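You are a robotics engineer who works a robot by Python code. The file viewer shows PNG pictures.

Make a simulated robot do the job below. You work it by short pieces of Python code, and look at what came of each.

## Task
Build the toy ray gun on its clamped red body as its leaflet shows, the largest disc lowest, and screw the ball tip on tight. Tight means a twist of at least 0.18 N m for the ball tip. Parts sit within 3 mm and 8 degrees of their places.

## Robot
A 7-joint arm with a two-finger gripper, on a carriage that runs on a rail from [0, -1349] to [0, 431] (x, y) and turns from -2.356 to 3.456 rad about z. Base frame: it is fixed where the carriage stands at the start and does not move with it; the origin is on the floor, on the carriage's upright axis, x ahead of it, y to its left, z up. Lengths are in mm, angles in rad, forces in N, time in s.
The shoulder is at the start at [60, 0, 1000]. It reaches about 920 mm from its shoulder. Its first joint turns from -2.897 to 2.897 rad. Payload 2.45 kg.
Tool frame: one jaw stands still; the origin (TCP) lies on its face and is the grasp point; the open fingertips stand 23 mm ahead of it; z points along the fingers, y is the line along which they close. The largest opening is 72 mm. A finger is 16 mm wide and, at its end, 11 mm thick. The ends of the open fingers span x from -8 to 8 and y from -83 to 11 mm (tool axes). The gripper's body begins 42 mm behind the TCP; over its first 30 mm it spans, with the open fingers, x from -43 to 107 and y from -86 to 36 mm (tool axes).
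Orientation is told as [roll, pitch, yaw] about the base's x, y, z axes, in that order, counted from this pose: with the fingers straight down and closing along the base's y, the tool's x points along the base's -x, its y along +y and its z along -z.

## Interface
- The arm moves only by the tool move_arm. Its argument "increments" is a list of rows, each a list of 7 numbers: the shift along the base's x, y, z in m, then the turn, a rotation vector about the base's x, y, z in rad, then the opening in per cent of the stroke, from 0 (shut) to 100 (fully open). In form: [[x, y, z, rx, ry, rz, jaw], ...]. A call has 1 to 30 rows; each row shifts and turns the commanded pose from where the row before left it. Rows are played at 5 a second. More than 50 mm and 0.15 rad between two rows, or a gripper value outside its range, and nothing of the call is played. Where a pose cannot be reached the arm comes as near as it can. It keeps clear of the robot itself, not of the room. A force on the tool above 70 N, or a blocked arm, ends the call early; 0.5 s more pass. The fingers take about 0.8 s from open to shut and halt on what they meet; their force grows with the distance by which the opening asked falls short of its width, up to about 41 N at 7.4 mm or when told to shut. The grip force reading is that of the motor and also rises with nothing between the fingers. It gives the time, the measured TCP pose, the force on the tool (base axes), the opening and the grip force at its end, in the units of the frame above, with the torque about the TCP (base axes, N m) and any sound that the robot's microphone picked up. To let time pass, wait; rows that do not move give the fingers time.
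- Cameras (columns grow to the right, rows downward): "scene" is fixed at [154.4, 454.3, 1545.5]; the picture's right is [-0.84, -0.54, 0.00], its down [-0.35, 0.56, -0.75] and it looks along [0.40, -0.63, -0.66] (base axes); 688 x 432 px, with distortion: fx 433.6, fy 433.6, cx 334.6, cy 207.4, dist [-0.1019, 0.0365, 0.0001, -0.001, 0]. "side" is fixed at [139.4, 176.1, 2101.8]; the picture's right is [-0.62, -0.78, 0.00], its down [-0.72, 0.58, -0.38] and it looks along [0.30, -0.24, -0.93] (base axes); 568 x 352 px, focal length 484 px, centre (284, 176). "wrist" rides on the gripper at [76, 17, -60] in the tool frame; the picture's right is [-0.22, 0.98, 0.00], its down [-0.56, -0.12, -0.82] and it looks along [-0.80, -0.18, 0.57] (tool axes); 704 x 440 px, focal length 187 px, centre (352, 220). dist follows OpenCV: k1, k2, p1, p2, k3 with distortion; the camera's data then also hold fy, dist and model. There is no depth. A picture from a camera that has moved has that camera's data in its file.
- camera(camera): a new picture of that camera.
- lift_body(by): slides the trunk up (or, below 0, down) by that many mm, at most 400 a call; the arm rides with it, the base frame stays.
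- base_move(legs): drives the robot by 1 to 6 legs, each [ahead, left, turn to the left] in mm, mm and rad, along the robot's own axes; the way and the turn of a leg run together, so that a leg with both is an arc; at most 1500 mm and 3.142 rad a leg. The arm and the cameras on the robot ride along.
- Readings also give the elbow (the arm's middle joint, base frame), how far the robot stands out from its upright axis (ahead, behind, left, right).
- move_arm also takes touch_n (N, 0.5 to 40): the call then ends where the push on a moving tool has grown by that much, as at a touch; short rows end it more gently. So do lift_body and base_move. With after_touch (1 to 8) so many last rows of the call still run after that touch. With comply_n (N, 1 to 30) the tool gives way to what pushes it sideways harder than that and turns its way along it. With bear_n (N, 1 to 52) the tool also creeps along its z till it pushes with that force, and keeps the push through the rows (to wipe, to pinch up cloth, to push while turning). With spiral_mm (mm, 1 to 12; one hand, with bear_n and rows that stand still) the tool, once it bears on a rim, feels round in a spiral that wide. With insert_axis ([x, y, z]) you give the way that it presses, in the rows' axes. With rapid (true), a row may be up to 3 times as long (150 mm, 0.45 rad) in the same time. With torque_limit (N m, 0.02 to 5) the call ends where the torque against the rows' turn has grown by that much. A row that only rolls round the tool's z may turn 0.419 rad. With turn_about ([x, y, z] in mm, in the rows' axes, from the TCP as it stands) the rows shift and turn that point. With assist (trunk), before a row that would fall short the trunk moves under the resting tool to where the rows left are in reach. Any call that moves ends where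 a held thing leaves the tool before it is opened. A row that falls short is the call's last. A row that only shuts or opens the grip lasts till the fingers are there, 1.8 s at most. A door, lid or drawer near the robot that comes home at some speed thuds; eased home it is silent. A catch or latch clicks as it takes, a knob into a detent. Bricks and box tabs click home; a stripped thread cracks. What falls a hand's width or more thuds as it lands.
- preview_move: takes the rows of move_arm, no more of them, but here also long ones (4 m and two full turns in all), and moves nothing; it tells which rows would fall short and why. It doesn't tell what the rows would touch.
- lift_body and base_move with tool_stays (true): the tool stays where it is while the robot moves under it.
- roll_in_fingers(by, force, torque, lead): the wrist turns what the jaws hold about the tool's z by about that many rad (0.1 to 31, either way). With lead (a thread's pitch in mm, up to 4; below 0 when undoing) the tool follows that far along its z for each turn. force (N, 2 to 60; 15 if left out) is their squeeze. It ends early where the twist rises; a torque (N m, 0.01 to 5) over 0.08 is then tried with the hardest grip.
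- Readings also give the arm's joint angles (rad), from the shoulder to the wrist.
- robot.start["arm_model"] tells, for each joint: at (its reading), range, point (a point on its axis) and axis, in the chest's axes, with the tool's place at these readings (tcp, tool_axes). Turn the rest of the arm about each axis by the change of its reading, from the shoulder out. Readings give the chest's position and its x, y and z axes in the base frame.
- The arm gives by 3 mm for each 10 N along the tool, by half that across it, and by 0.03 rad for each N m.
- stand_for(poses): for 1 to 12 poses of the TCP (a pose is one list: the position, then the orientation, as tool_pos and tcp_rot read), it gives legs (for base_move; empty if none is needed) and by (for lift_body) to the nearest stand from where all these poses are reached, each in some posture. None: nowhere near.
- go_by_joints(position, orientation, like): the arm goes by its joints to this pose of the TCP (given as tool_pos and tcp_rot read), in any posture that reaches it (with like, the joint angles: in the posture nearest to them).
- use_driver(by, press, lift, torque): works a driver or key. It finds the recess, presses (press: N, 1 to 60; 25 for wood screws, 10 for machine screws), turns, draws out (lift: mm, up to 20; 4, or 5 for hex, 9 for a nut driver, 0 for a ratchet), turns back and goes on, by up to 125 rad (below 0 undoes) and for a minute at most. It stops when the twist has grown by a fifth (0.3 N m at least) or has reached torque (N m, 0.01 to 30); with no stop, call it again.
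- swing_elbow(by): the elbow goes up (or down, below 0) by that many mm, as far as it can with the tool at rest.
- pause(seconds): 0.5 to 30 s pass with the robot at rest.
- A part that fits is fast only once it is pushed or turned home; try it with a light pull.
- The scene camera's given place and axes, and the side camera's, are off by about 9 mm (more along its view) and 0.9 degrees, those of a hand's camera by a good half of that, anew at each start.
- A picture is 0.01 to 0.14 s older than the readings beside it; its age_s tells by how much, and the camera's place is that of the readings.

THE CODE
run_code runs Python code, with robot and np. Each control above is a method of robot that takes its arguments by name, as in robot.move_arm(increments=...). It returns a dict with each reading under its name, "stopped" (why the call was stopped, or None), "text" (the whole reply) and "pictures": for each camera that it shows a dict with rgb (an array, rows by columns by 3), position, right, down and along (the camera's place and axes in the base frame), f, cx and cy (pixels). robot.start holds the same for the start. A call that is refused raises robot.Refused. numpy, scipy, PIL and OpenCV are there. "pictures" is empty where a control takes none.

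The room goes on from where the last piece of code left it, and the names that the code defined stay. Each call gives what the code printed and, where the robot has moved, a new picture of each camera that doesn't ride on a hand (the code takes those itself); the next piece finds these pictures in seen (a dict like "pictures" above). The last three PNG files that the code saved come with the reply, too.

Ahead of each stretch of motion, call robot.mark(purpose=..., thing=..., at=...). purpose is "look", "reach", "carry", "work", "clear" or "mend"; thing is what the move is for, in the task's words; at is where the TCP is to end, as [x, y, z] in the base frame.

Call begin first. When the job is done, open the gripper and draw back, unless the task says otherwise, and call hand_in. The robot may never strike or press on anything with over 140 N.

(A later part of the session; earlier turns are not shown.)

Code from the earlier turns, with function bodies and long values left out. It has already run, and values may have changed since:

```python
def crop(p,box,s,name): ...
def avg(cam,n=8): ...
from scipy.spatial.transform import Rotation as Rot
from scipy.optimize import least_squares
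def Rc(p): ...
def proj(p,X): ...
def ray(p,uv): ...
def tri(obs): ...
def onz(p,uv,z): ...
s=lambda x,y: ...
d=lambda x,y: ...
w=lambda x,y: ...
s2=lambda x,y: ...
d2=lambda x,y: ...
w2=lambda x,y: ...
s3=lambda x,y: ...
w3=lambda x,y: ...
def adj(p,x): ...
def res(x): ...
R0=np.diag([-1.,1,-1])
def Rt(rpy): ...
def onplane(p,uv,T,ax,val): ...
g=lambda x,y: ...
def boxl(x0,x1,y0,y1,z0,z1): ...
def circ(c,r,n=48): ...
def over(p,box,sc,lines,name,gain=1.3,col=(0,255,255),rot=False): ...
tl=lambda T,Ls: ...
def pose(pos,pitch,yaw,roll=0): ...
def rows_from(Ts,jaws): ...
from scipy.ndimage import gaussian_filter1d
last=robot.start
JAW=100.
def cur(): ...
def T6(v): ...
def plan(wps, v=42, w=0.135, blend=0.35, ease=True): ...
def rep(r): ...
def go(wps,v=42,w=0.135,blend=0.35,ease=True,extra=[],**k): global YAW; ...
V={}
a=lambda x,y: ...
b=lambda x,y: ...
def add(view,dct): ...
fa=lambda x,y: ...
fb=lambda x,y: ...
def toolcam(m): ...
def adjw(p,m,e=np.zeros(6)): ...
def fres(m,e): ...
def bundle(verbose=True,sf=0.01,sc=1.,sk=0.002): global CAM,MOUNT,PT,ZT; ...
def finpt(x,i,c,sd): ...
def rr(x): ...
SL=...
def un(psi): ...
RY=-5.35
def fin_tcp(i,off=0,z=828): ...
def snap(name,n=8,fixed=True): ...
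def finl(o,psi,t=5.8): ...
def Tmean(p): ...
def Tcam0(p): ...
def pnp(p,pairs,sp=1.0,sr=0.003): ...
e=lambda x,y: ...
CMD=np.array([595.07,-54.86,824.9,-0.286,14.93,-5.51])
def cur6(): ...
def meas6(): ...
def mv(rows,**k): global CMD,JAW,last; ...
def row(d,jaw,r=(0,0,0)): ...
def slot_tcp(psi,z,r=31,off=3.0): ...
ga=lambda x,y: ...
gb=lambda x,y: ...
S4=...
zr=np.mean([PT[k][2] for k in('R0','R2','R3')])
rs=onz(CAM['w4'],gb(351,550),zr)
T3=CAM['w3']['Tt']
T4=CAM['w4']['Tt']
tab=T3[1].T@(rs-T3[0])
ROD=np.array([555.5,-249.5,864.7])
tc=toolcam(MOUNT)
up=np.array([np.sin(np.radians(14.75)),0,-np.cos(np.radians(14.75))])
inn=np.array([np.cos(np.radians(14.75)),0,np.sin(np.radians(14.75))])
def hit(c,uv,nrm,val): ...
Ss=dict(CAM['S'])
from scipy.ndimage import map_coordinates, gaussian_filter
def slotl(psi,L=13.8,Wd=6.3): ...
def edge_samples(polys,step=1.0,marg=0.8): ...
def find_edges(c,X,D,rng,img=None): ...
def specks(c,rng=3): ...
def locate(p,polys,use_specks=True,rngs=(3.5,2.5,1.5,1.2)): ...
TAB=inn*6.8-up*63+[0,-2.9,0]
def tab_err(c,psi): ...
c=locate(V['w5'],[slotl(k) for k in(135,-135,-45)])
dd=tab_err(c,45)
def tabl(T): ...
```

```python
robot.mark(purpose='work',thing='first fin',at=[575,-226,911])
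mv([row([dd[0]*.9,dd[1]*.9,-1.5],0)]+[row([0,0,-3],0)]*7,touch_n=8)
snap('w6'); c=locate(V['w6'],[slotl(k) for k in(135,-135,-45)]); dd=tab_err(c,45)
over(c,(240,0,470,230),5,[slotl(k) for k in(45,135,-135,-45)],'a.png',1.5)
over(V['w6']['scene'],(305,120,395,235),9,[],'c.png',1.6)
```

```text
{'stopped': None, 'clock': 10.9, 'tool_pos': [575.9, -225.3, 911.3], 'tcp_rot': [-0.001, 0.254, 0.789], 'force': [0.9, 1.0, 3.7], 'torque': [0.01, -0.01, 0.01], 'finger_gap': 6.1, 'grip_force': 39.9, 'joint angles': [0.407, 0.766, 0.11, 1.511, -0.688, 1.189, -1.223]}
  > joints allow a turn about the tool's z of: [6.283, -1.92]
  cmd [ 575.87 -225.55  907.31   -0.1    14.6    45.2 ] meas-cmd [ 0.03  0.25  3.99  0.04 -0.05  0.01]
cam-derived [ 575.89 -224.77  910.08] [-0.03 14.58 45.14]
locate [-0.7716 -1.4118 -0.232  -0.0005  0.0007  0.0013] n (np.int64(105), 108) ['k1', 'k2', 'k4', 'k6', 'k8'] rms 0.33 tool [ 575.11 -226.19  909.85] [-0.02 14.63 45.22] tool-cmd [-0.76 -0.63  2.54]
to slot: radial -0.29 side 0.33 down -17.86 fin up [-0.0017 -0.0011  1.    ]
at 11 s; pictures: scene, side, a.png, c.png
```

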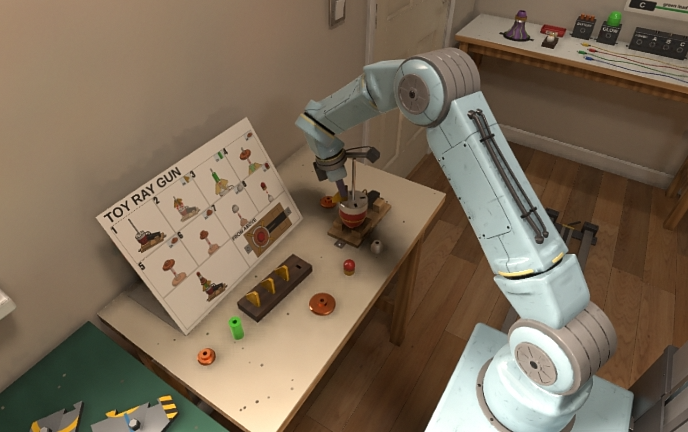

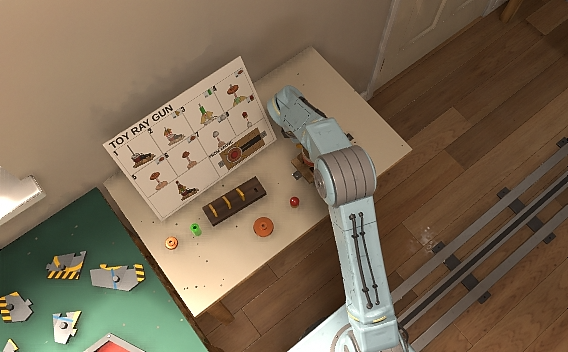

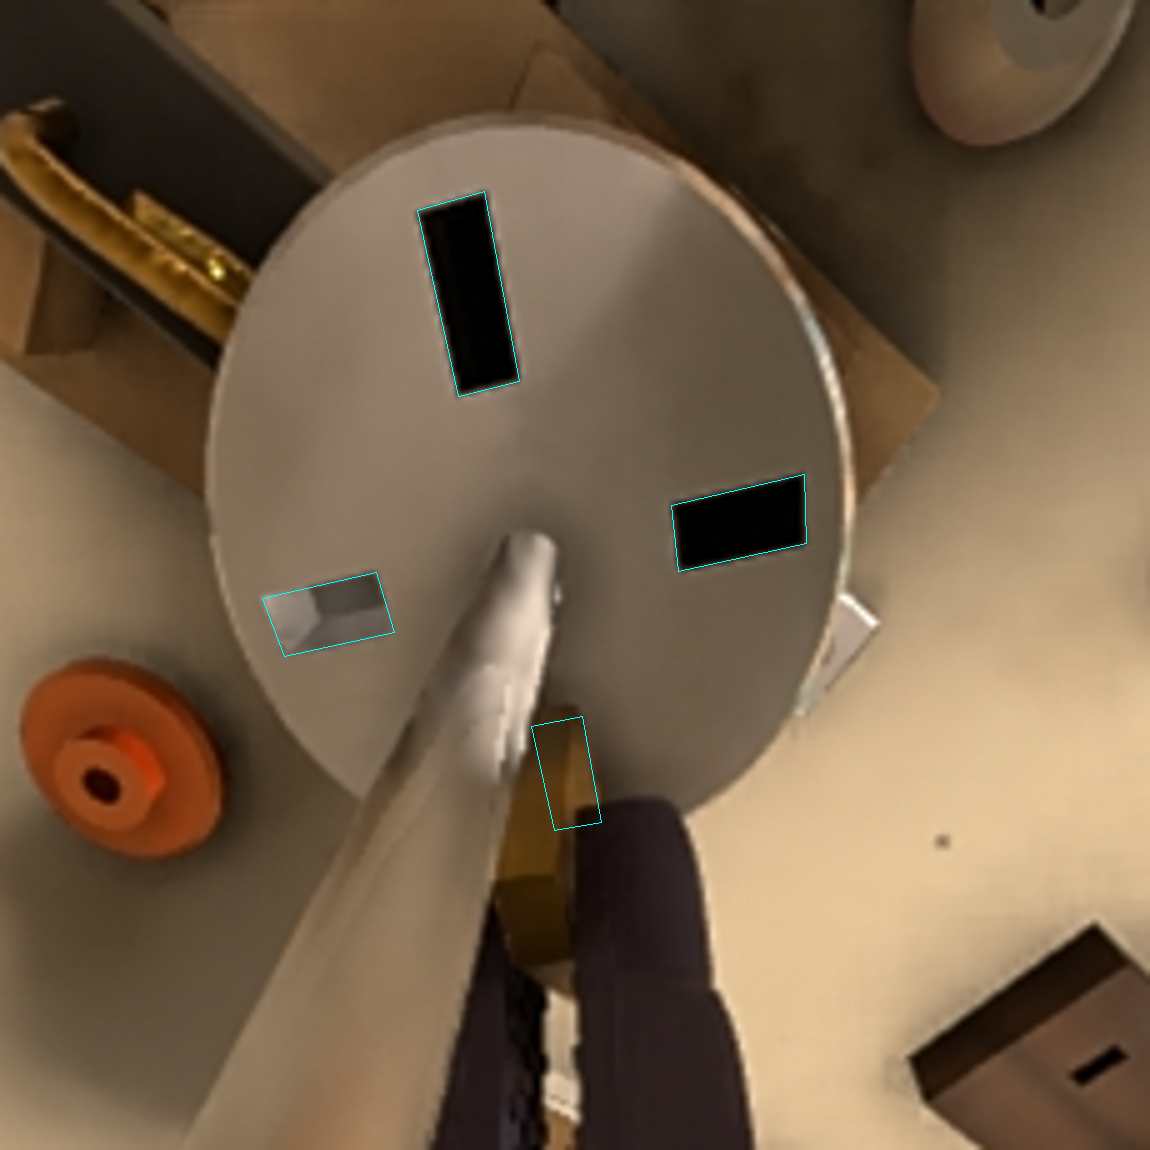

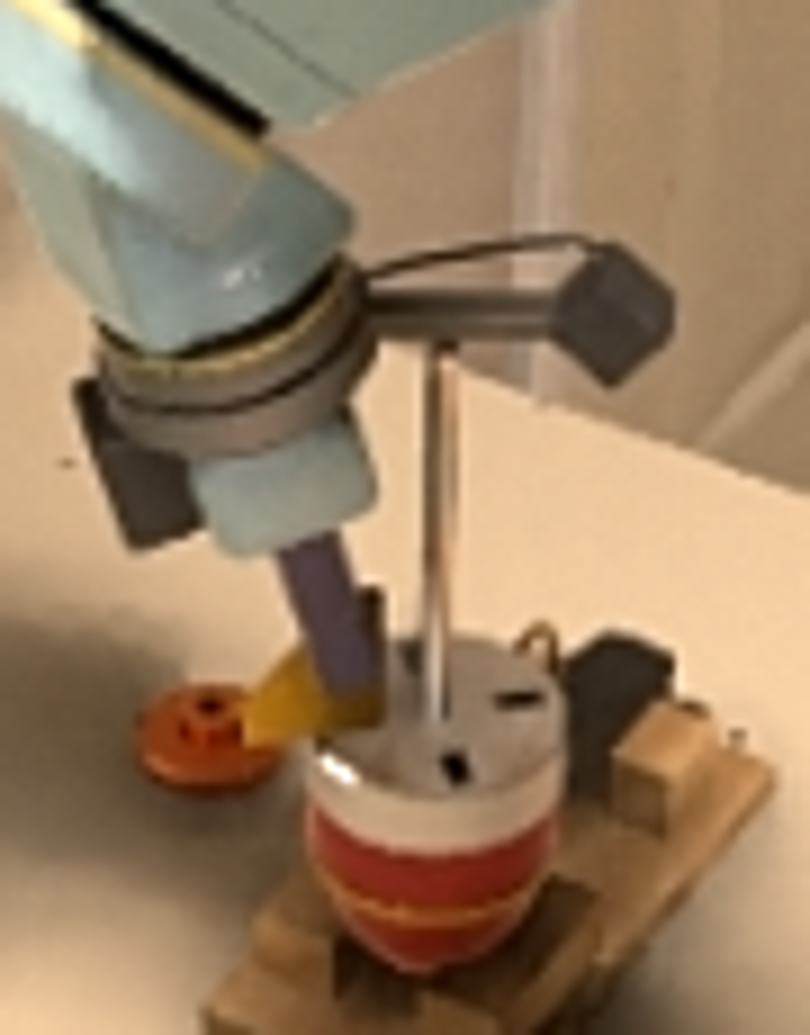

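```python
mv([row([0,0,-2],0)]*3,touch_n=20)
snap('w7'); c=locate(V['w7'],[slotl(k) for k in(135,-135,-45)]); dd=tab_err(c,45)
over(c,(240,0,470,230),4,[slotl(k) for k in(45,135,-135,-45)],'a.png',1.5)
```

```text
{'stopped': None, 'clock': 11.7, 'tool_pos': [576.0, -225.4, 911.3], 'tcp_rot': [-0.002, 0.256, 0.788], 'force': [-2.8, 2.1, 16.4], 'torque': [0.02, 0.16, -0.02], 'finger_gap': 6.1, 'grip_force': 39.5, 'joint angles': [0.405, 0.771, 0.108, 1.506, -0.689, 1.194, -1.223]}
  > joints allow a turn about the tool's z of: [6.283, -1.92]
  cmd [ 575.87 -225.55  901.31   -0.1    14.6    45.2 ] meas-cmd [ 0.13  0.15  9.99 -0.01  0.07 -0.05]
cam-derived [ 575.97 -224.86  910.06] [-0.04 14.71 45.08]
locate [-0.7874 -1.4031 -0.2078  0.0001  0.0007  0.0012] n (np.int64(104), 108) ['k1', 'k2', 'k4', 'k6', 'k8'] rms 0.29 tool [ 575.19 -226.26  909.85] [-0.01 14.73 45.15] tool-cmd [-0.69 -0.71  8.54]
to slot: radial -0.18 side 0.41 down -17.85 fin up [-0.0003 -0.0001  1.    ]
at 12 s; pictures: scene, side, a.png
```

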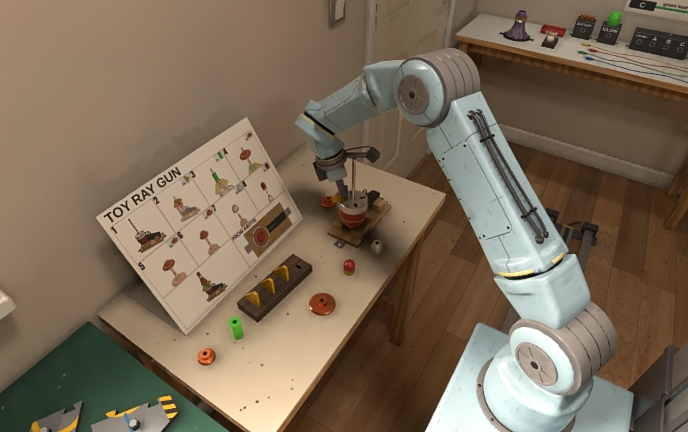

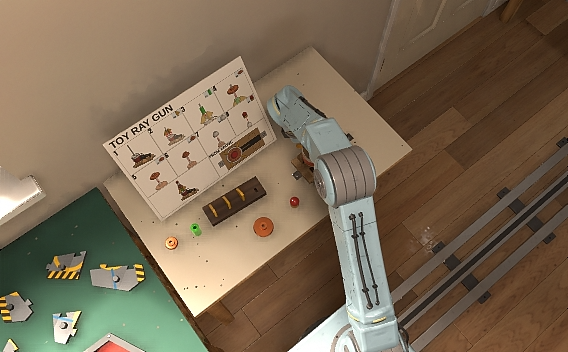

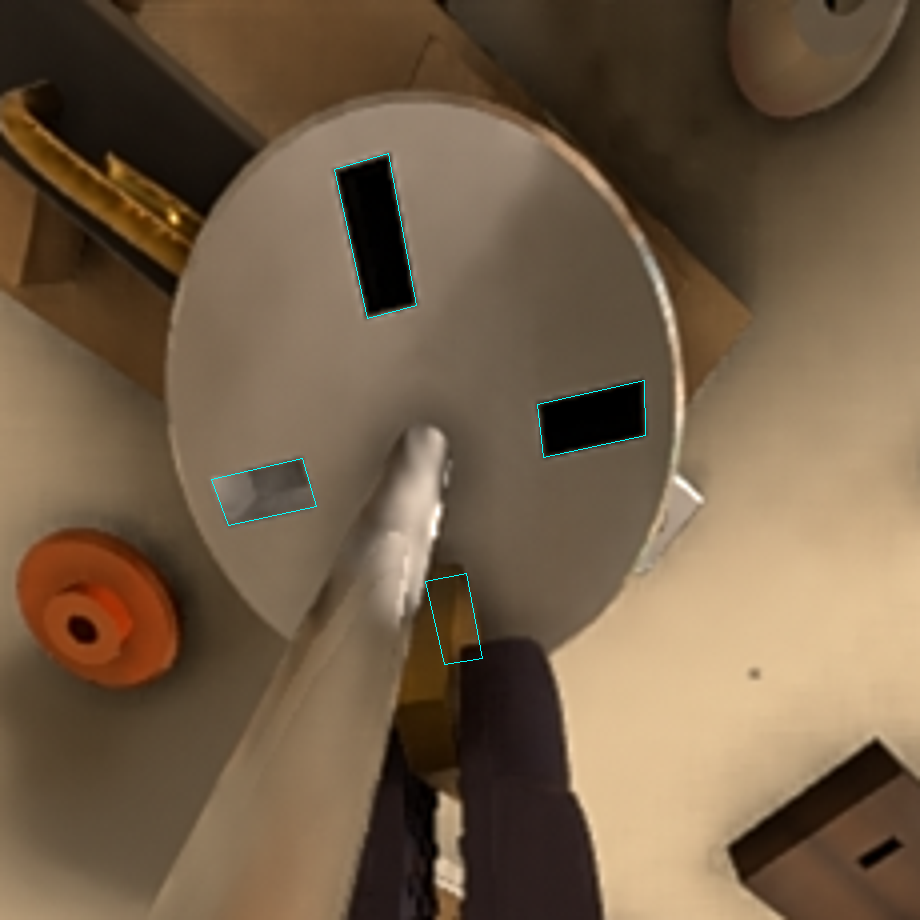

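```python
mv([row([0,0,4],0),row([0,0,4],0),row([0,0,2],0),row([0,0,0],0),row([0,0,0],0)])
snap('w8'); c=locate(V['w8'],[slotl(k) for k in(135,-135,-45)]); dd=tab_err(c,45)
```

```text
{'stopped': None, 'clock': 12.8, 'tool_pos': [575.4, -226.1, 911.6], 'tcp_rot': [0.0, 0.258, 0.789], 'force': [0.5, -0.5, 0.1], 'torque': [0.04, -0.02, 0.0], 'finger_gap': 6.1, 'grip_force': 39.9, 'joint angles': [0.405, 0.764, 0.108, 1.508, -0.688, 1.197, -1.229]}
  > mean force: [0.34, -0.31, -0.22]
  > joints allow a turn about the tool's z of: [6.283, -1.92]
  cmd [ 575.87 -225.55  911.31   -0.1    14.6    45.2 ] meas-cmd [-0.47 -0.55  0.29  0.1   0.18  0.01]
cam-derived [ 575.09 -225.93  911.75] [-0.01 14.73 45.17]
locate [ 0.2999 -0.3885  0.2977  0.0013  0.0005  0.0004] n (np.int64(100), 108) ['k1', 'k2', 'k3', 'k4', 'k6', 'k8'] rms 0.31 tool [ 575.39 -226.31  912.05] [ 0.07 14.7  45.21] tool-cmd [-0.48 -0.76  0.74]
to slot: radial -0.33 side 0.52 down -15.66 fin up [ 0.0002 -0.0015  1.    ]
at 13 s; pictures: scene, side
```

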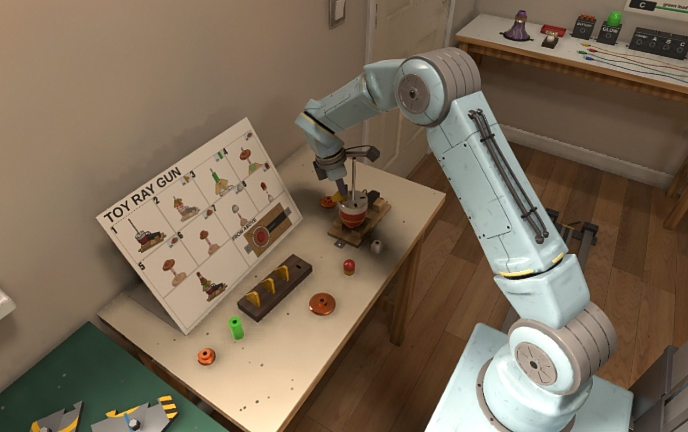

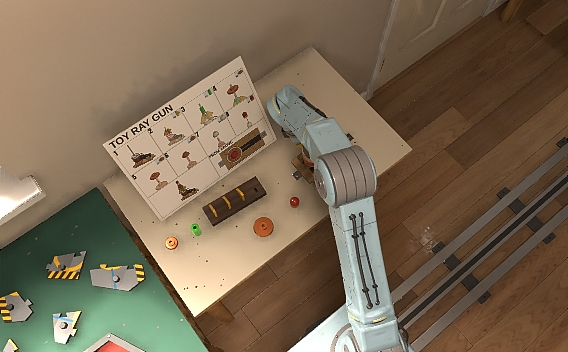

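```python
mv([row([-.2,.1,-4],0)]+[row([0,0,-4],0)]*3,touch_n=32)
snap('w9'); c=locate(V['w9'],[slotl(k) for k in(135,-135,-45)]); dd=tab_err(c,45)
over(c,(240,0,470,230),4,[slotl(k) for k in(45,135,-135,-45)],'a.png',1.5)
```

```text
{'stopped': None, 'clock': 13.9, 'tool_pos': [577.0, -224.5, 911.5], 'tcp_rot': [-0.006, 0.257, 0.785], 'force': [-3.5, 0.1, 30.7], 'torque': [-0.06, 0.24, -0.01], 'finger_gap': 6.1, 'grip_force': 40.1, 'joint angles': [0.4, 0.771, 0.105, 1.506, -0.691, 1.187, -1.216]}
  > joints allow a turn about the tool's z of: [6.283, -1.92]
  cmd [ 575.67 -225.45  895.31   -0.1    14.6    45.2 ] meas-cmd [ 1.33  0.95 16.19 -0.24  0.13 -0.22]
cam-derived [ 576.68 -225.33  910.42] [-0.41 14.8  44.94]
locate [-1.2049 -0.7085 -0.7128 -0.0004  0.001   0.0012] n (np.int64(102), 108) ['k1', 'k2', 'k4', 'k6', 'k8'] rms 0.3 tool [ 575.48 -226.04  909.7 ] [-0.38 14.86 45.02] tool-cmd [-0.2  -0.59 14.39]
to slot: radial -0.40 side 0.86 down -17.96 fin up [-0.0032  0.0059  1.    ]
at 14 s; pictures: scene, side, a.png
```

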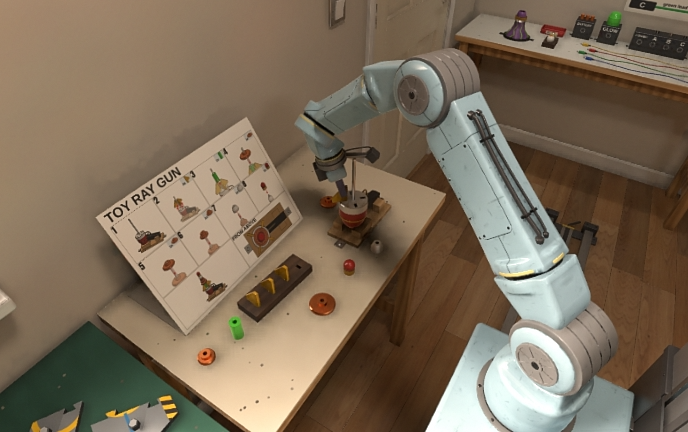

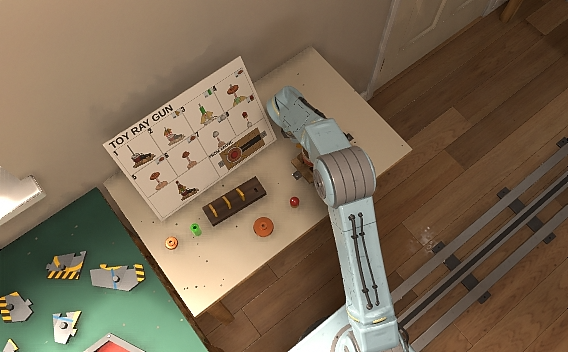

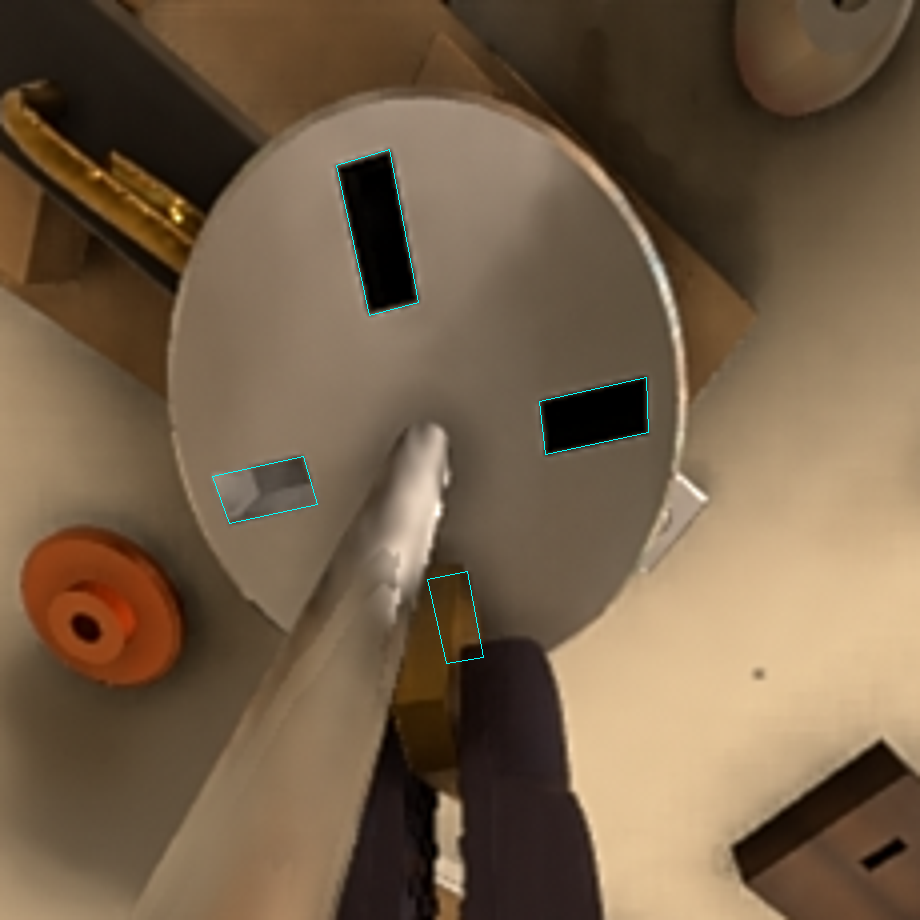

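```python
def fin_o(i): return np.array([578.4,-58.6,780.7])+un(RY)[1]*45.1*i
def fin_tcp(i,off=0,z=826.6):
    u,n=un(RY); q=fin_o(i)+u*15.7+n*(3.1+off); q[2]=z; return q
def finl(o,psi,t=5.8):
    u,n=un(psi); pr=[(0,0),(0,43.8),(9.4,43.8),(39.5,9.5),(37.5,0),(0,0)]
    return [np.array([o+u*r+n*sd*t/2+[0,0,h] for r,h in pr]) for sd in(-1,1)]
def fintop(i):
    A,B=finl(fin_o(i),RY); return np.array([A[1],B[1],B[2],A[2],A[1]])
robot.mark(purpose='clear',thing='first fin',at=slot_tcp(45,980).tolist())
u,n=un(45)
mv([row([0,0,13],0),row([0,0,0],22),row(2.5*n+[0,0,2],25)])
robot.mark(purpose='reach',thing='second fin',at=fin_tcp(1).tolist())
go([[*slot_tcp(45,985,32,6),0,15,45,25],[*(slot_tcp(45,992)+[8,55,0]),0,15,38,25],[*fin_tcp(1,4,890),0,15,RY,25],[*fin_tcp(1,3.5,856),0,15,RY,25]])
c=snap('w10')
over(c,(0,0,704,440),2,sum([finl(fin_o(i),RY) for i in (1,2,3)],[])+finl(ROD+u*15.2,45),'a.png',1.4)
```

```text
{'stopped': None, 'clock': 15.5, 'tool_pos': [573.2, -223.9, 909.8], 'tcp_rot': [0.003, 0.258, 0.789], 'force': [0.5, -0.2, 0.1], 'torque': [-0.04, 0.0, -0.01], 'finger_gap': 19.2, 'grip_force': 0.1, 'joint angles': [0.403, 0.763, 0.106, 1.517, -0.686, 1.192, -1.223]}
  > joints allow a turn about the tool's z of: [6.283, -1.92]
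  cmd [ 573.91 -223.68  910.31   -0.1    14.6    45.2 ] meas-cmd [-0.71 -0.22 -0.51  0.27  0.18  0.01]
{'stopped': None, 'clock': 18.2, 'tool_pos': [597.4, -10.0, 857.0], 'tcp_rot': [-0.003, 0.265, -0.096], 'force': [0.5, -0.1, 0.2], 'torque': [0.02, -0.04, 0.01], 'finger_gap': 19.2, 'grip_force': 0.1, 'joint angles': [0.056, 0.853, 0.056, 1.513, -0.363, 1.222, -0.239]}
  > joints allow a turn about the tool's z of: [5.061, -3.142]
  cmd [598.85  -8.59 856.     0.    15.    -5.35] meas-cmd [-1.45 -1.41  1.   -0.17  0.18 -0.15]
cam-derived [597.87  -8.97 856.94] [-0.15 15.16 -5.53]
at 18 s; pictures: scene, side, a.png
```

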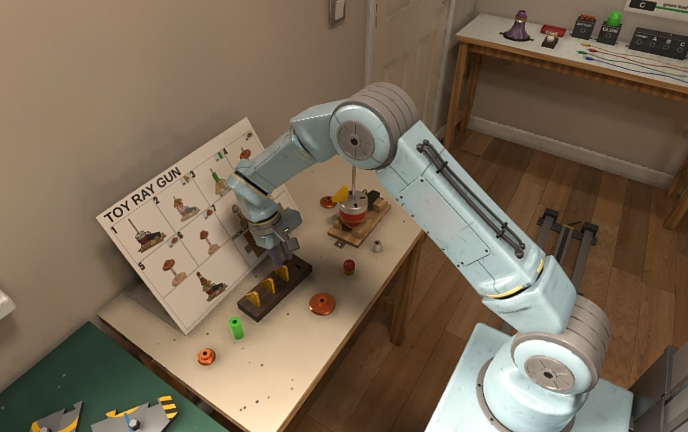

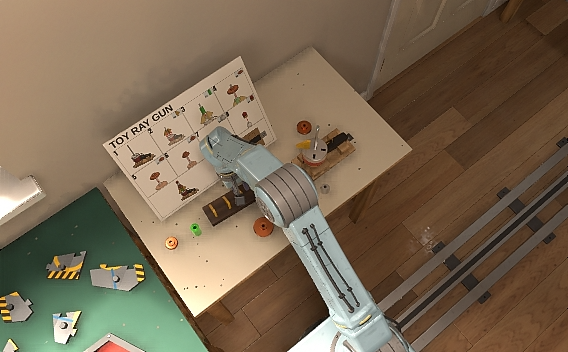

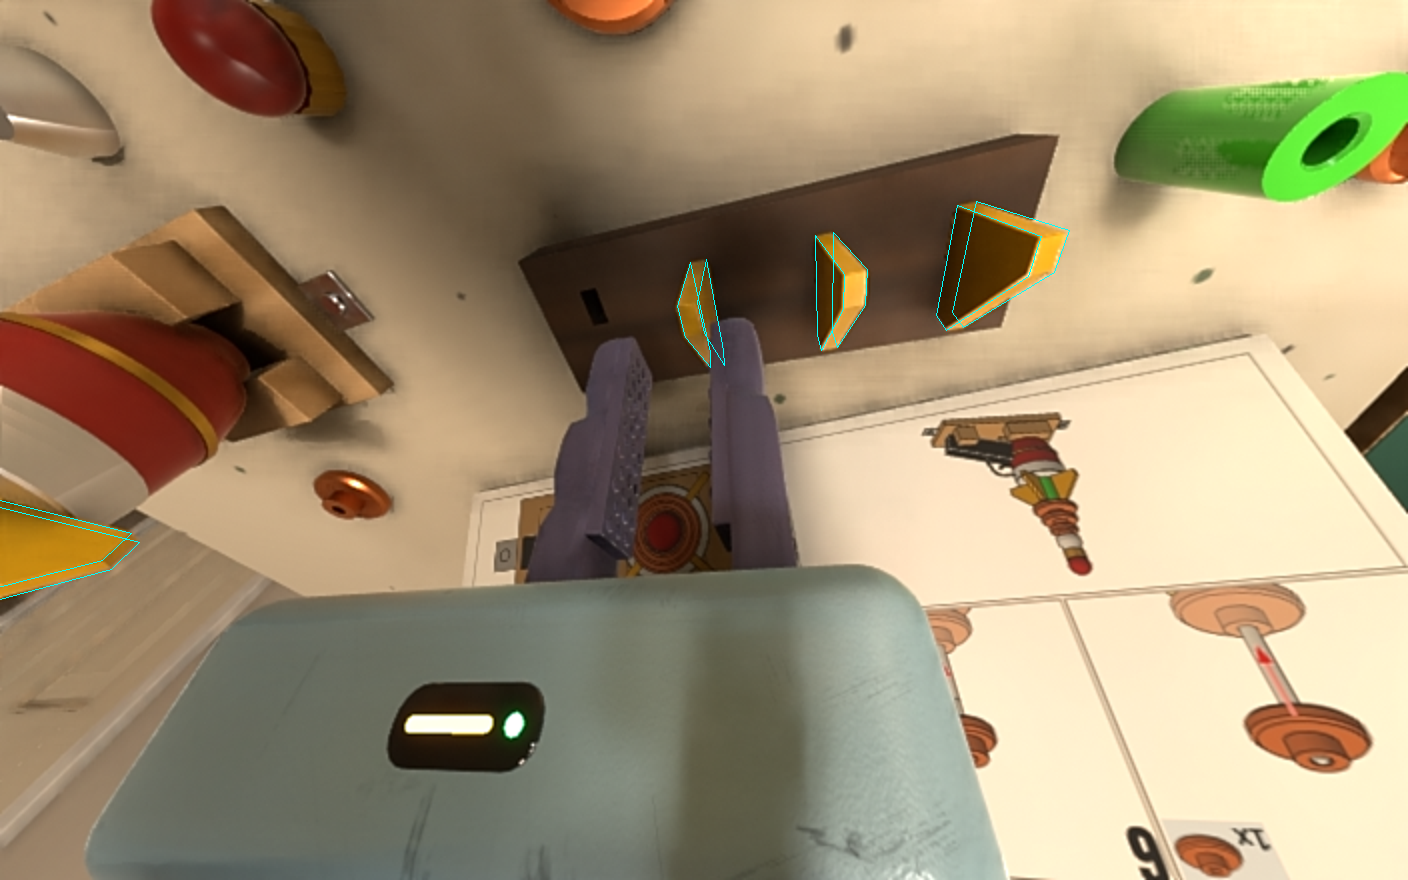

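```python
def grip_fin(i,name):
    go([[*fin_tcp(i,3,829),0,15,RY,25],[*fin_tcp(i,0.2),0,15,RY,20]],v=20,extra=[row([0,0,0],0)])
    snap(name); c=locate(V[name],[fintop(j) for j in range(i+1,4)]+[rackl()])
    assert 4<last['finger_gap']<8 and np.linalg.norm(last['force'])<10
    return c
def rackl():
    u,n=un(RY); c=np.array([587.1,-58.9,780.9])
    return np.array([c+u*a*6.9+n*b_*3.15 for a,b_ in[(-1,-1),(1,-1),(1,1),(-1,1),(-1,-1)]])
cg=grip_fin(1,'w11')
robot.mark(purpose='carry',thing='second fin',at=slot_tcp(-45,910).tolist())
q=CMD.copy()
go([[q[0],q[1],880,0,15,RY,0],[612,-170,1000,0,15,-25,0],[*slot_tcp(-45,998,45,12),0,15,-43,0],[*slot_tcp(-45,975,30.6),0,15,-45,0],[*slot_tcp(-45,933,30.6),0,15,-45,0]],v=36)
snap('w12'); c=locate(V['w12'],[slotl(k) for k in(135,-135)]); dd=tab_err(c,-45)
over(c,(260,0,450,200),6,[slotl(k) for k in(135,-135,-45)]+tabl(c['Tt']),'a.png',1.5)
over(V['w12']['scene'],(305,120,395,235),9,[],'c.png',1.6)
```

```text
{'stopped': None, 'clock': 19.8, 'tool_pos': [598.1, -12.3, 827.5], 'tcp_rot': [-0.002, 0.265, -0.094], 'force': [0.9, 0.9, 0.6], 'torque': [0.0, -0.01, -0.02], 'finger_gap': 6.0, 'grip_force': 40.2, 'joint angles': [0.061, 0.904, 0.054, 1.513, -0.347, 1.161, -0.223]}
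  > joints allow a turn about the tool's z of: [5.061, -3.142]
  cmd [598.54 -11.87 826.6   -0.    15.    -5.35] meas-cmd [-0.44 -0.43  0.9  -0.11  0.18 -0.04]
cam-derived [597.99 -12.33 827.63] [-0.15 15.17 -5.5 ]
locate [ 0.3463  0.0854 -0.2763  0.0063 -0.001   0.002 ] n (np.int64(81), 88) ['k2'] rms 0.51 tool [598.33 -12.25 827.36] [ 0.22 15.15 -5.29] tool-cmd [-0.21 -0.37  0.76]
{'stopped': None, 'clock': 23.5, 'tool_pos': [578.4, -271.5, 935.5], 'tcp_rot': [0.004, 0.266, -0.785], 'force': [0.0, 0.6, -0.1], 'torque': [0.01, 0.01, -0.02], 'finger_gap': 6.0, 'grip_force': 39.8, 'joint angles': [0.443, 0.852, -0.119, 1.243, -0.297, 1.564, -0.271]}
  > joints allow a turn about the tool's z of: [4.712, -3.142]
  cmd [ 579.26 -269.02  933.     -0.     15.    -45.  ] meas-cmd [-0.86 -2.48  2.5   0.23  0.24  0.02]
cam-derived [ 577.88 -271.    935.6 ] [  0.19  15.24 -45.01]
locate [ 0.5235 -0.15    0.2281  0.0003 -0.0004  0.0003] n (np.int64(72), 72) ['k7'] rms 0.17 tool [ 578.41 -271.15  935.83] [  0.21  15.23 -44.98] tool-cmd [-0.85 -2.14  2.83]
to slot: radial -0.78 side 1.78 down 8.18 fin up [ 0.0034 -0.0085  1.    ]
at 24 s; pictures: scene, side, a.png, c.png
```

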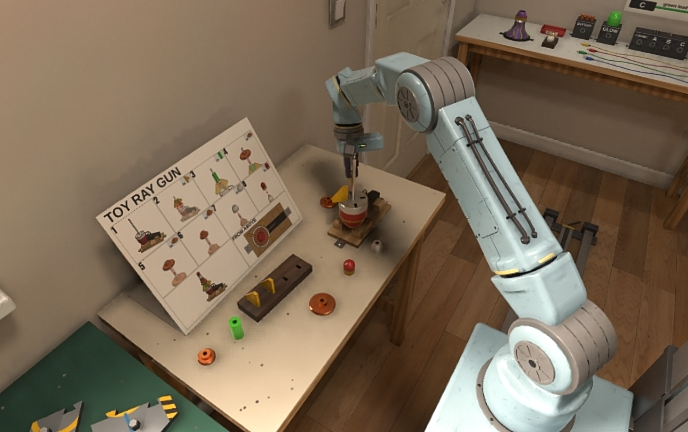

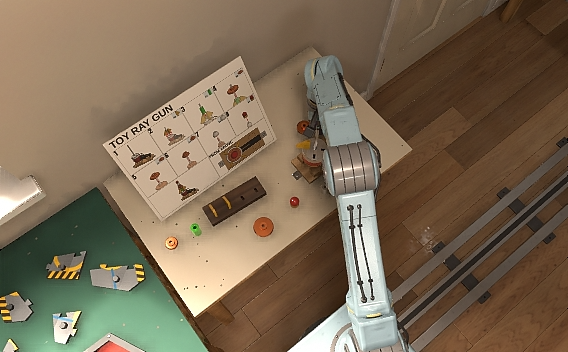

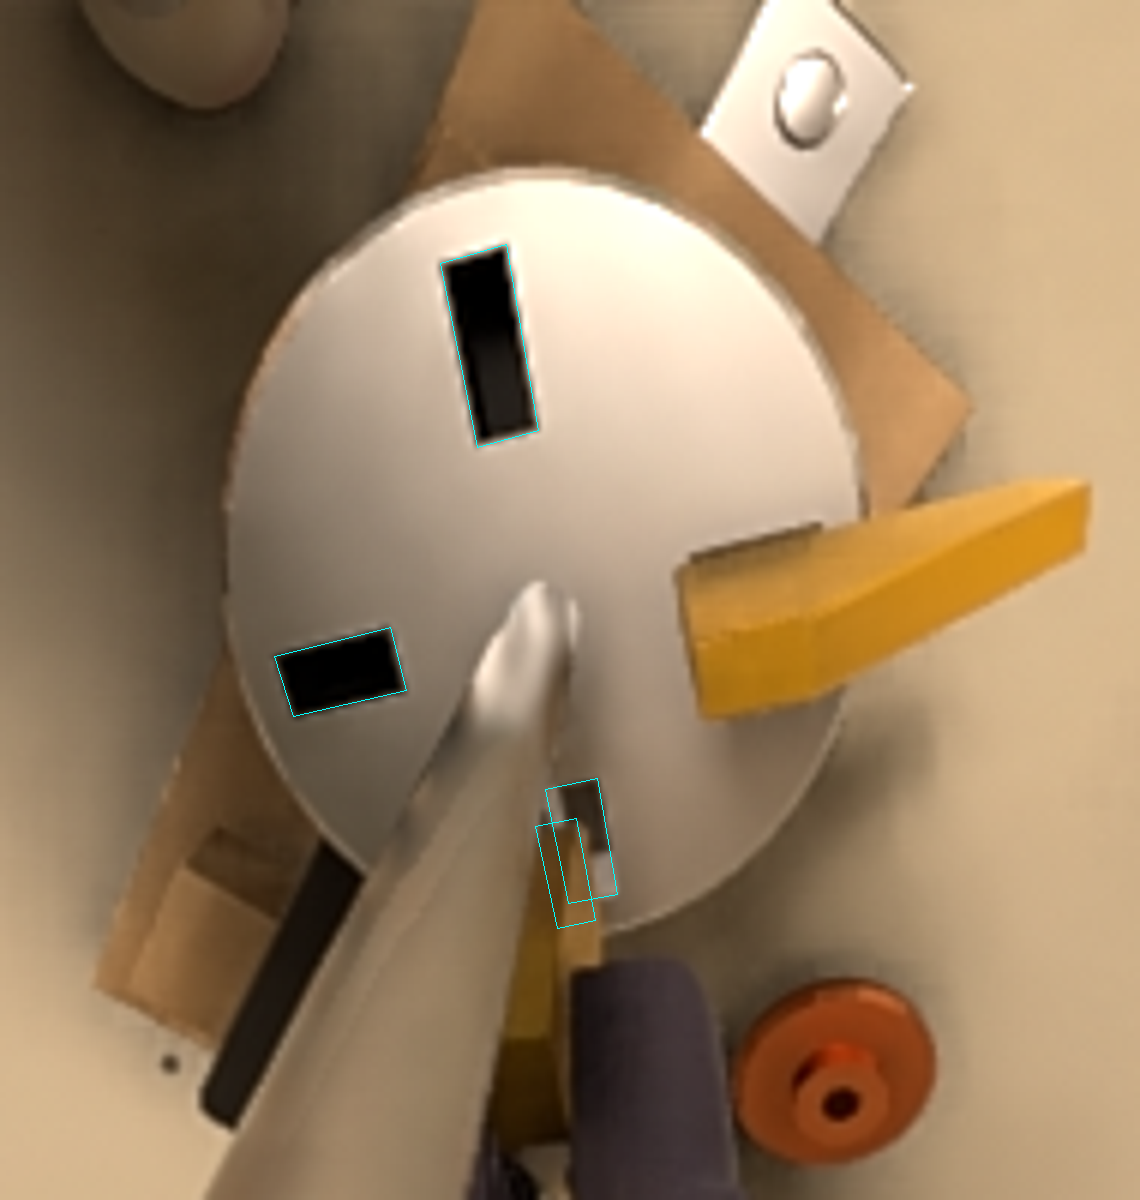

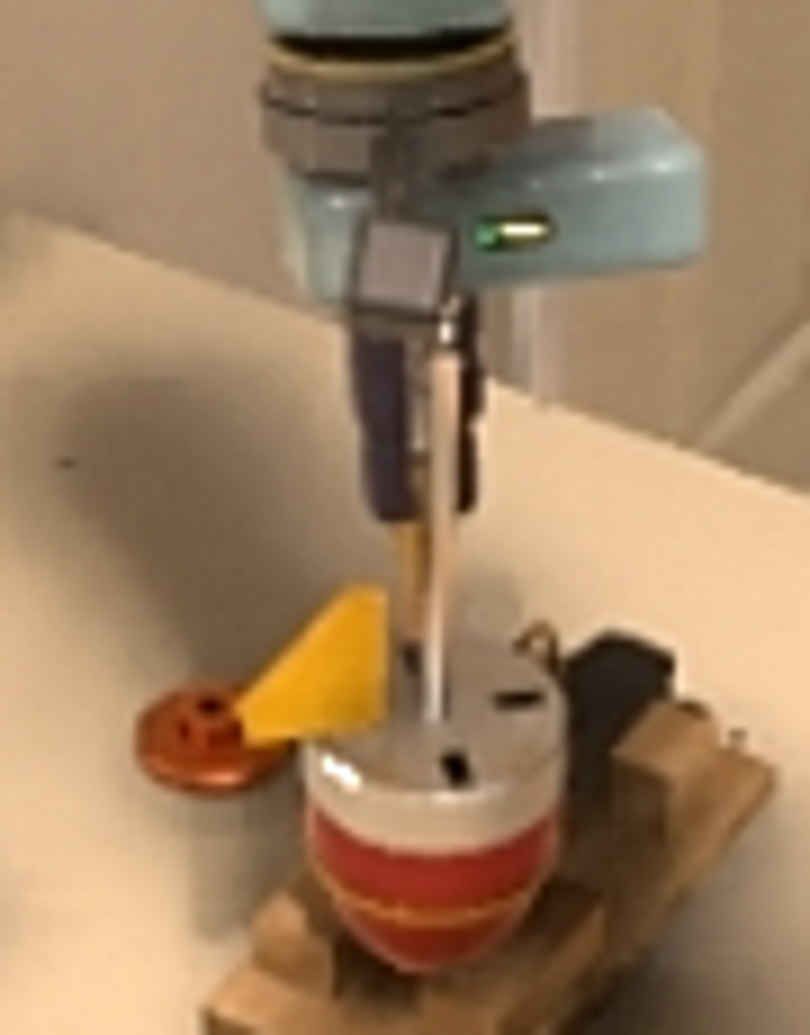

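```python
TAB=inn*7.1-up*62.8+[0,-2.9,0]
mv([row([dd[0]*.6,dd[1]*.6,-2.5],0),row([0,0,-1.5],0)])
snap('w13'); c=locate(V['w13'],[slotl(k) for k in(135,-135)]); dd=tab_err(c,-45)
def seat_fin(dd,psi,thing):
    robot.mark(purpose='work',thing=thing,at=slot_tcp(psi,910,30.5).tolist())
    dz=(CMD[2]-1-903.5)/7
    mv([row([dd[0]*.9,dd[1]*.9,-1.0],0)]+[row([0,0,-dz],0)]*7,touch_n=9)
if np.linalg.norm(dd[:2])<1.2:
    seat_fin(dd,-45,'second fin')
    snap('w14'); c=locate(V['w14'],[slotl(k) for k in(135,-135)]); dd=tab_err(c,-45)
over(c,(240,0,470,230),4,[slotl(k) for k in(135,-135,-45)],'a.png',1.3)
```

```text
{'stopped': None, 'clock': 24.8, 'tool_pos': [580.2, -269.4, 930.9], 'tcp_rot': [0.004, 0.266, -0.785], 'force': [0.3, -0.1, 0.5], 'torque': [-0.01, -0.02, -0.01], 'finger_gap': 6.0, 'grip_force': 39.8, 'joint angles': [0.44, 0.857, -0.119, 1.248, -0.29, 1.55, -0.264]}
  > joints allow a turn about the tool's z of: [4.712, -3.142]
  cmd [ 579.68 -267.93  929.     -0.     15.    -45.  ] meas-cmd [ 0.52 -1.47  1.9   0.23  0.24  0.02]
cam-derived [ 579.85 -269.2   930.35] [  0.15  15.19 -45.06]
locate [-0.2236  0.1184  0.0645  0.0004 -0.0003  0.0005] n (np.int64(72), 72) ['k7'] rms 0.17 tool [ 579.63 -269.08  930.42] [  0.18  15.2  -45.03] tool-cmd [-0.06 -1.15  1.42]
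to slot: radial 0.09 side -0.52 down 2.96 fin up [ 0.0033 -0.0077  1.    ]
{'stopped': "stopped in row 8: the force on the tool changed by as much as was asked; the commanded pose now lies on the row's line, as far along as the tool got", 'clock': 27.1, 'tool_pos': [578.6, -269.3, 910.5], 'tcp_rot': [0.004, 0.266, -0.785], 'force': [0.1, -0.4, -0.5], 'torque': [-0.01, 0.04, -0.03], 'finger_gap': 6.0, 'grip_force': 39.8, 'joint angles': [0.44, 0.881, -0.117, 1.264, -0.267, 1.499, -0.248]}
  > joints allow a turn about the tool's z of: [4.712, -3.142]
  > stopped in row 8: the force on the tool changed by as much as was asked; the commanded pose now lies on the row's line, as far along as the tool got
  cmd [ 578.6  -269.3   910.5     0.23   15.24  -44.98] meas-cmd [0. 0. 0. 0. 0. 0.]
cam-derived [ 578.49 -268.88  910.79] [  0.21  15.24 -45.01]
locate [ 0.8218 -0.4048  0.1908  0.0003 -0.0004  0.0003] n (np.int64(72), 72) ['k7'] rms 0.17 tool [ 579.31 -269.29  910.98] [  0.23  15.24 -44.98] tool-cmd [0.71 0.01 0.48]
to slot: radial 0.21 side -0.19 down -16.47 fin up [ 0.0033 -0.0089  1.    ]
at 27 s; pictures: scene, side, a.png
```

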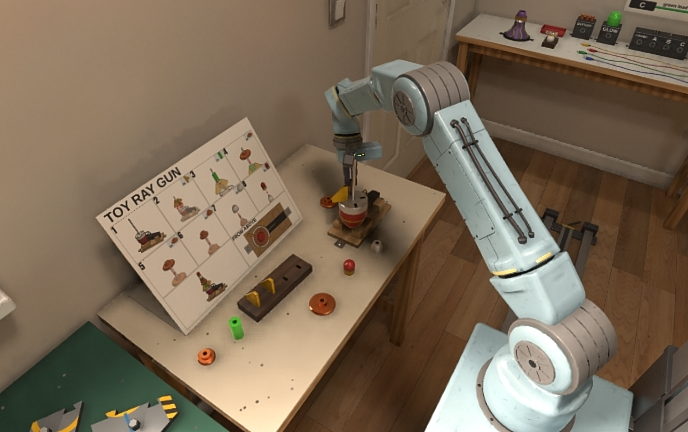

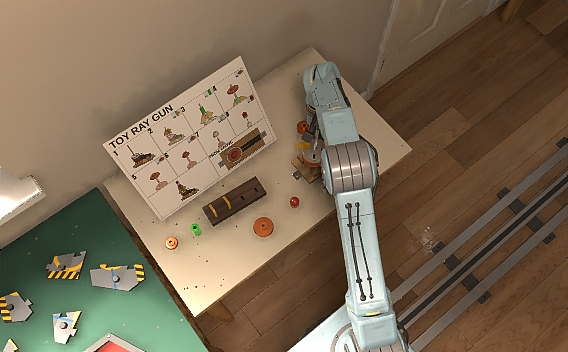

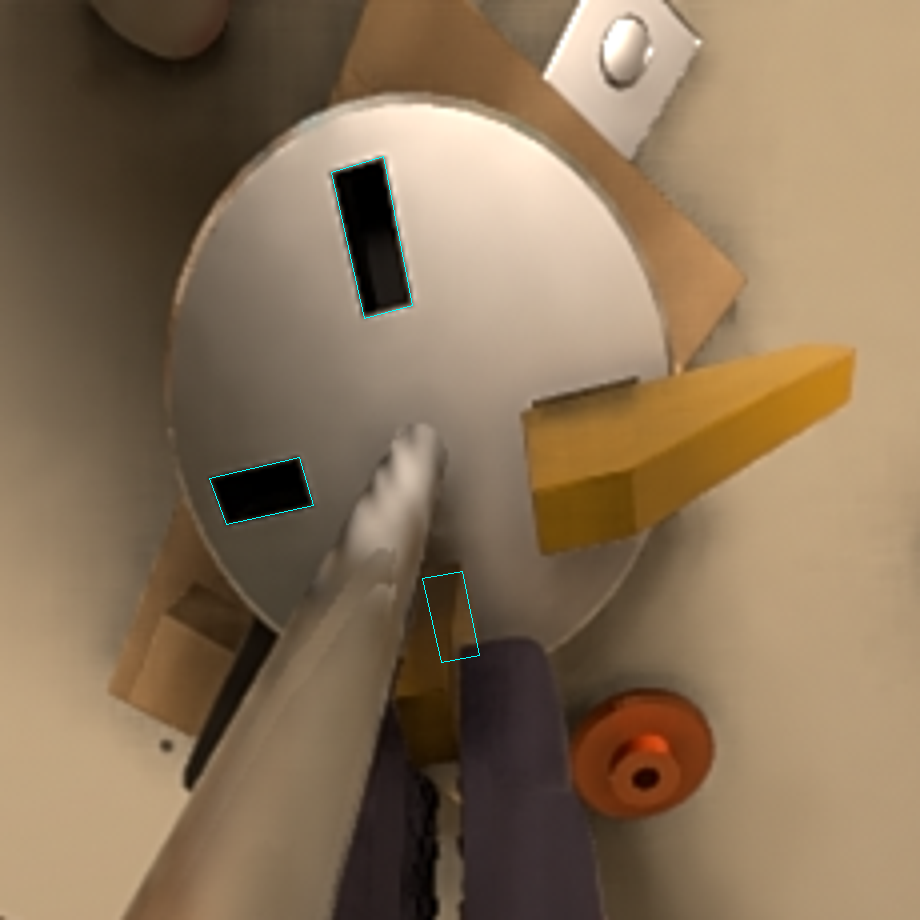

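```python
CMD=np.array([579.41,-268.32,909.8,0,15,-45.])
import re
def step6(C,r,f=1.):
    T=T6(C); R=Rot.from_rotvec(np.array(r[3:6])*f).as_matrix()@T[1]; eu=np.degrees(Rot.from_matrix(R@R0).as_euler('xyz')); eu[2]+=360*round((C[5]-eu[2])/360)
    return np.r_[T[0]+np.array(r[:3])*1000*f,eu]
def mv(rows,**k):
    global last,JAW,CMD
    for i in range(0,len(rows),30):
        rs=rows[i:i+30]
        last=robot.move_arm(increments=rs,**k); JAW=rs[-1][6]; rep(last)
        path=[]
        for r in rs:
            path+=[step6(CMD,r,f) for f in np.linspace(0,1,21)]; CMD=path[-1]
        if 'bear_n' in k or 'comply_n' in k: CMD=meas6()
        elif last['stopped']:
            if "row's line" in last['stopped']:
                path=np.array(path); CMD=path[np.linalg.norm(path[:,:3]-last['tool_pos']+[0,0,.8],axis=1).argmin()]
            else: CMD=meas6()
        print('  cmd',CMD.round(2),'meas-cmd',(meas6()-CMD).round(2))
        if last['stopped']: break
    return last
robot.mark(purpose='clear',thing='second fin',at=slot_tcp(-45,980).tolist())
u,n=un(-45)
mv([row([0,0,-1.3],0),row([0,0,0],22),row(2.5*n+[0,0,2],25)])
robot.mark(purpose='reach',thing='third fin',at=fin_tcp(2).tolist())
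go([[*slot_tcp(-45,970,33,6),0,15,-45,25],[*slot_tcp(-45,985,46,16),0,15,-42,25],[612,-170,985,0,15,-25,25],[*fin_tcp(2,4,890),0,15,RY,25],[*fin_tcp(2,3.5,856),0,15,RY,25]])
c=snap('w15')
over(c,(0,0,704,440),2,sum([finl(fin_o(i),RY) for i in (2,3)],[]),'a.png',1.4)
for psi in (135,-135):
    Ts=[T6(CMD),pose([600,30,900],15,-6),pose([570,-130,1000],15,psi/2),pose(slot_tcp(psi,1000),15,psi),pose(slot_tcp(psi,900),15,psi)]
    print(psi,robot.preview_move(increments=rows_from(Ts,[25]*9))['text'])
```

```text
{'stopped': None, 'clock': 28.7, 'tool_pos': [579.2, -267.0, 910.2], 'tcp_rot': [0.004, 0.264, -0.785], 'force': [0.2, -0.4, -0.1], 'torque': [0.02, -0.04, -0.02], 'finger_gap': 18.7, 'grip_force': 0.1, 'joint angles': [0.436, 0.88, -0.117, 1.267, -0.265, 1.496, -0.243]}
  > joints allow a turn about the tool's z of: [4.712, -3.142]
  cmd [ 581.18 -266.55  910.5     0.     15.    -45.  ] meas-cmd [-1.98 -0.45 -0.3   0.23  0.13  0.02]
{'stopped': None, 'clock': 31.5, 'tool_pos': [600.9, 37.8, 858.2], 'tcp_rot': [-0.001, 0.26, -0.097], 'force': [0.5, -0.4, 1.1], 'torque': [0.0, -0.01, -0.01], 'finger_gap': 18.7, 'grip_force': 0.1, 'joint angles': [-0.028, 0.862, 0.047, 1.496, -0.335, 1.227, -0.18]}
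  > joints allow a turn about the tool's z of: [4.887, -3.316]
  cmd [603.06  36.31 856.     0.    15.    -5.35] meas-cmd [-2.16  1.49  2.2  -0.06 -0.1  -0.21]
cam-derived [601.23  37.79 857.76] [-0.11 14.95 -5.63]
135 every row is in reach
-135 every row is in reach
at 31 s; pictures: scene, side, a.png
```

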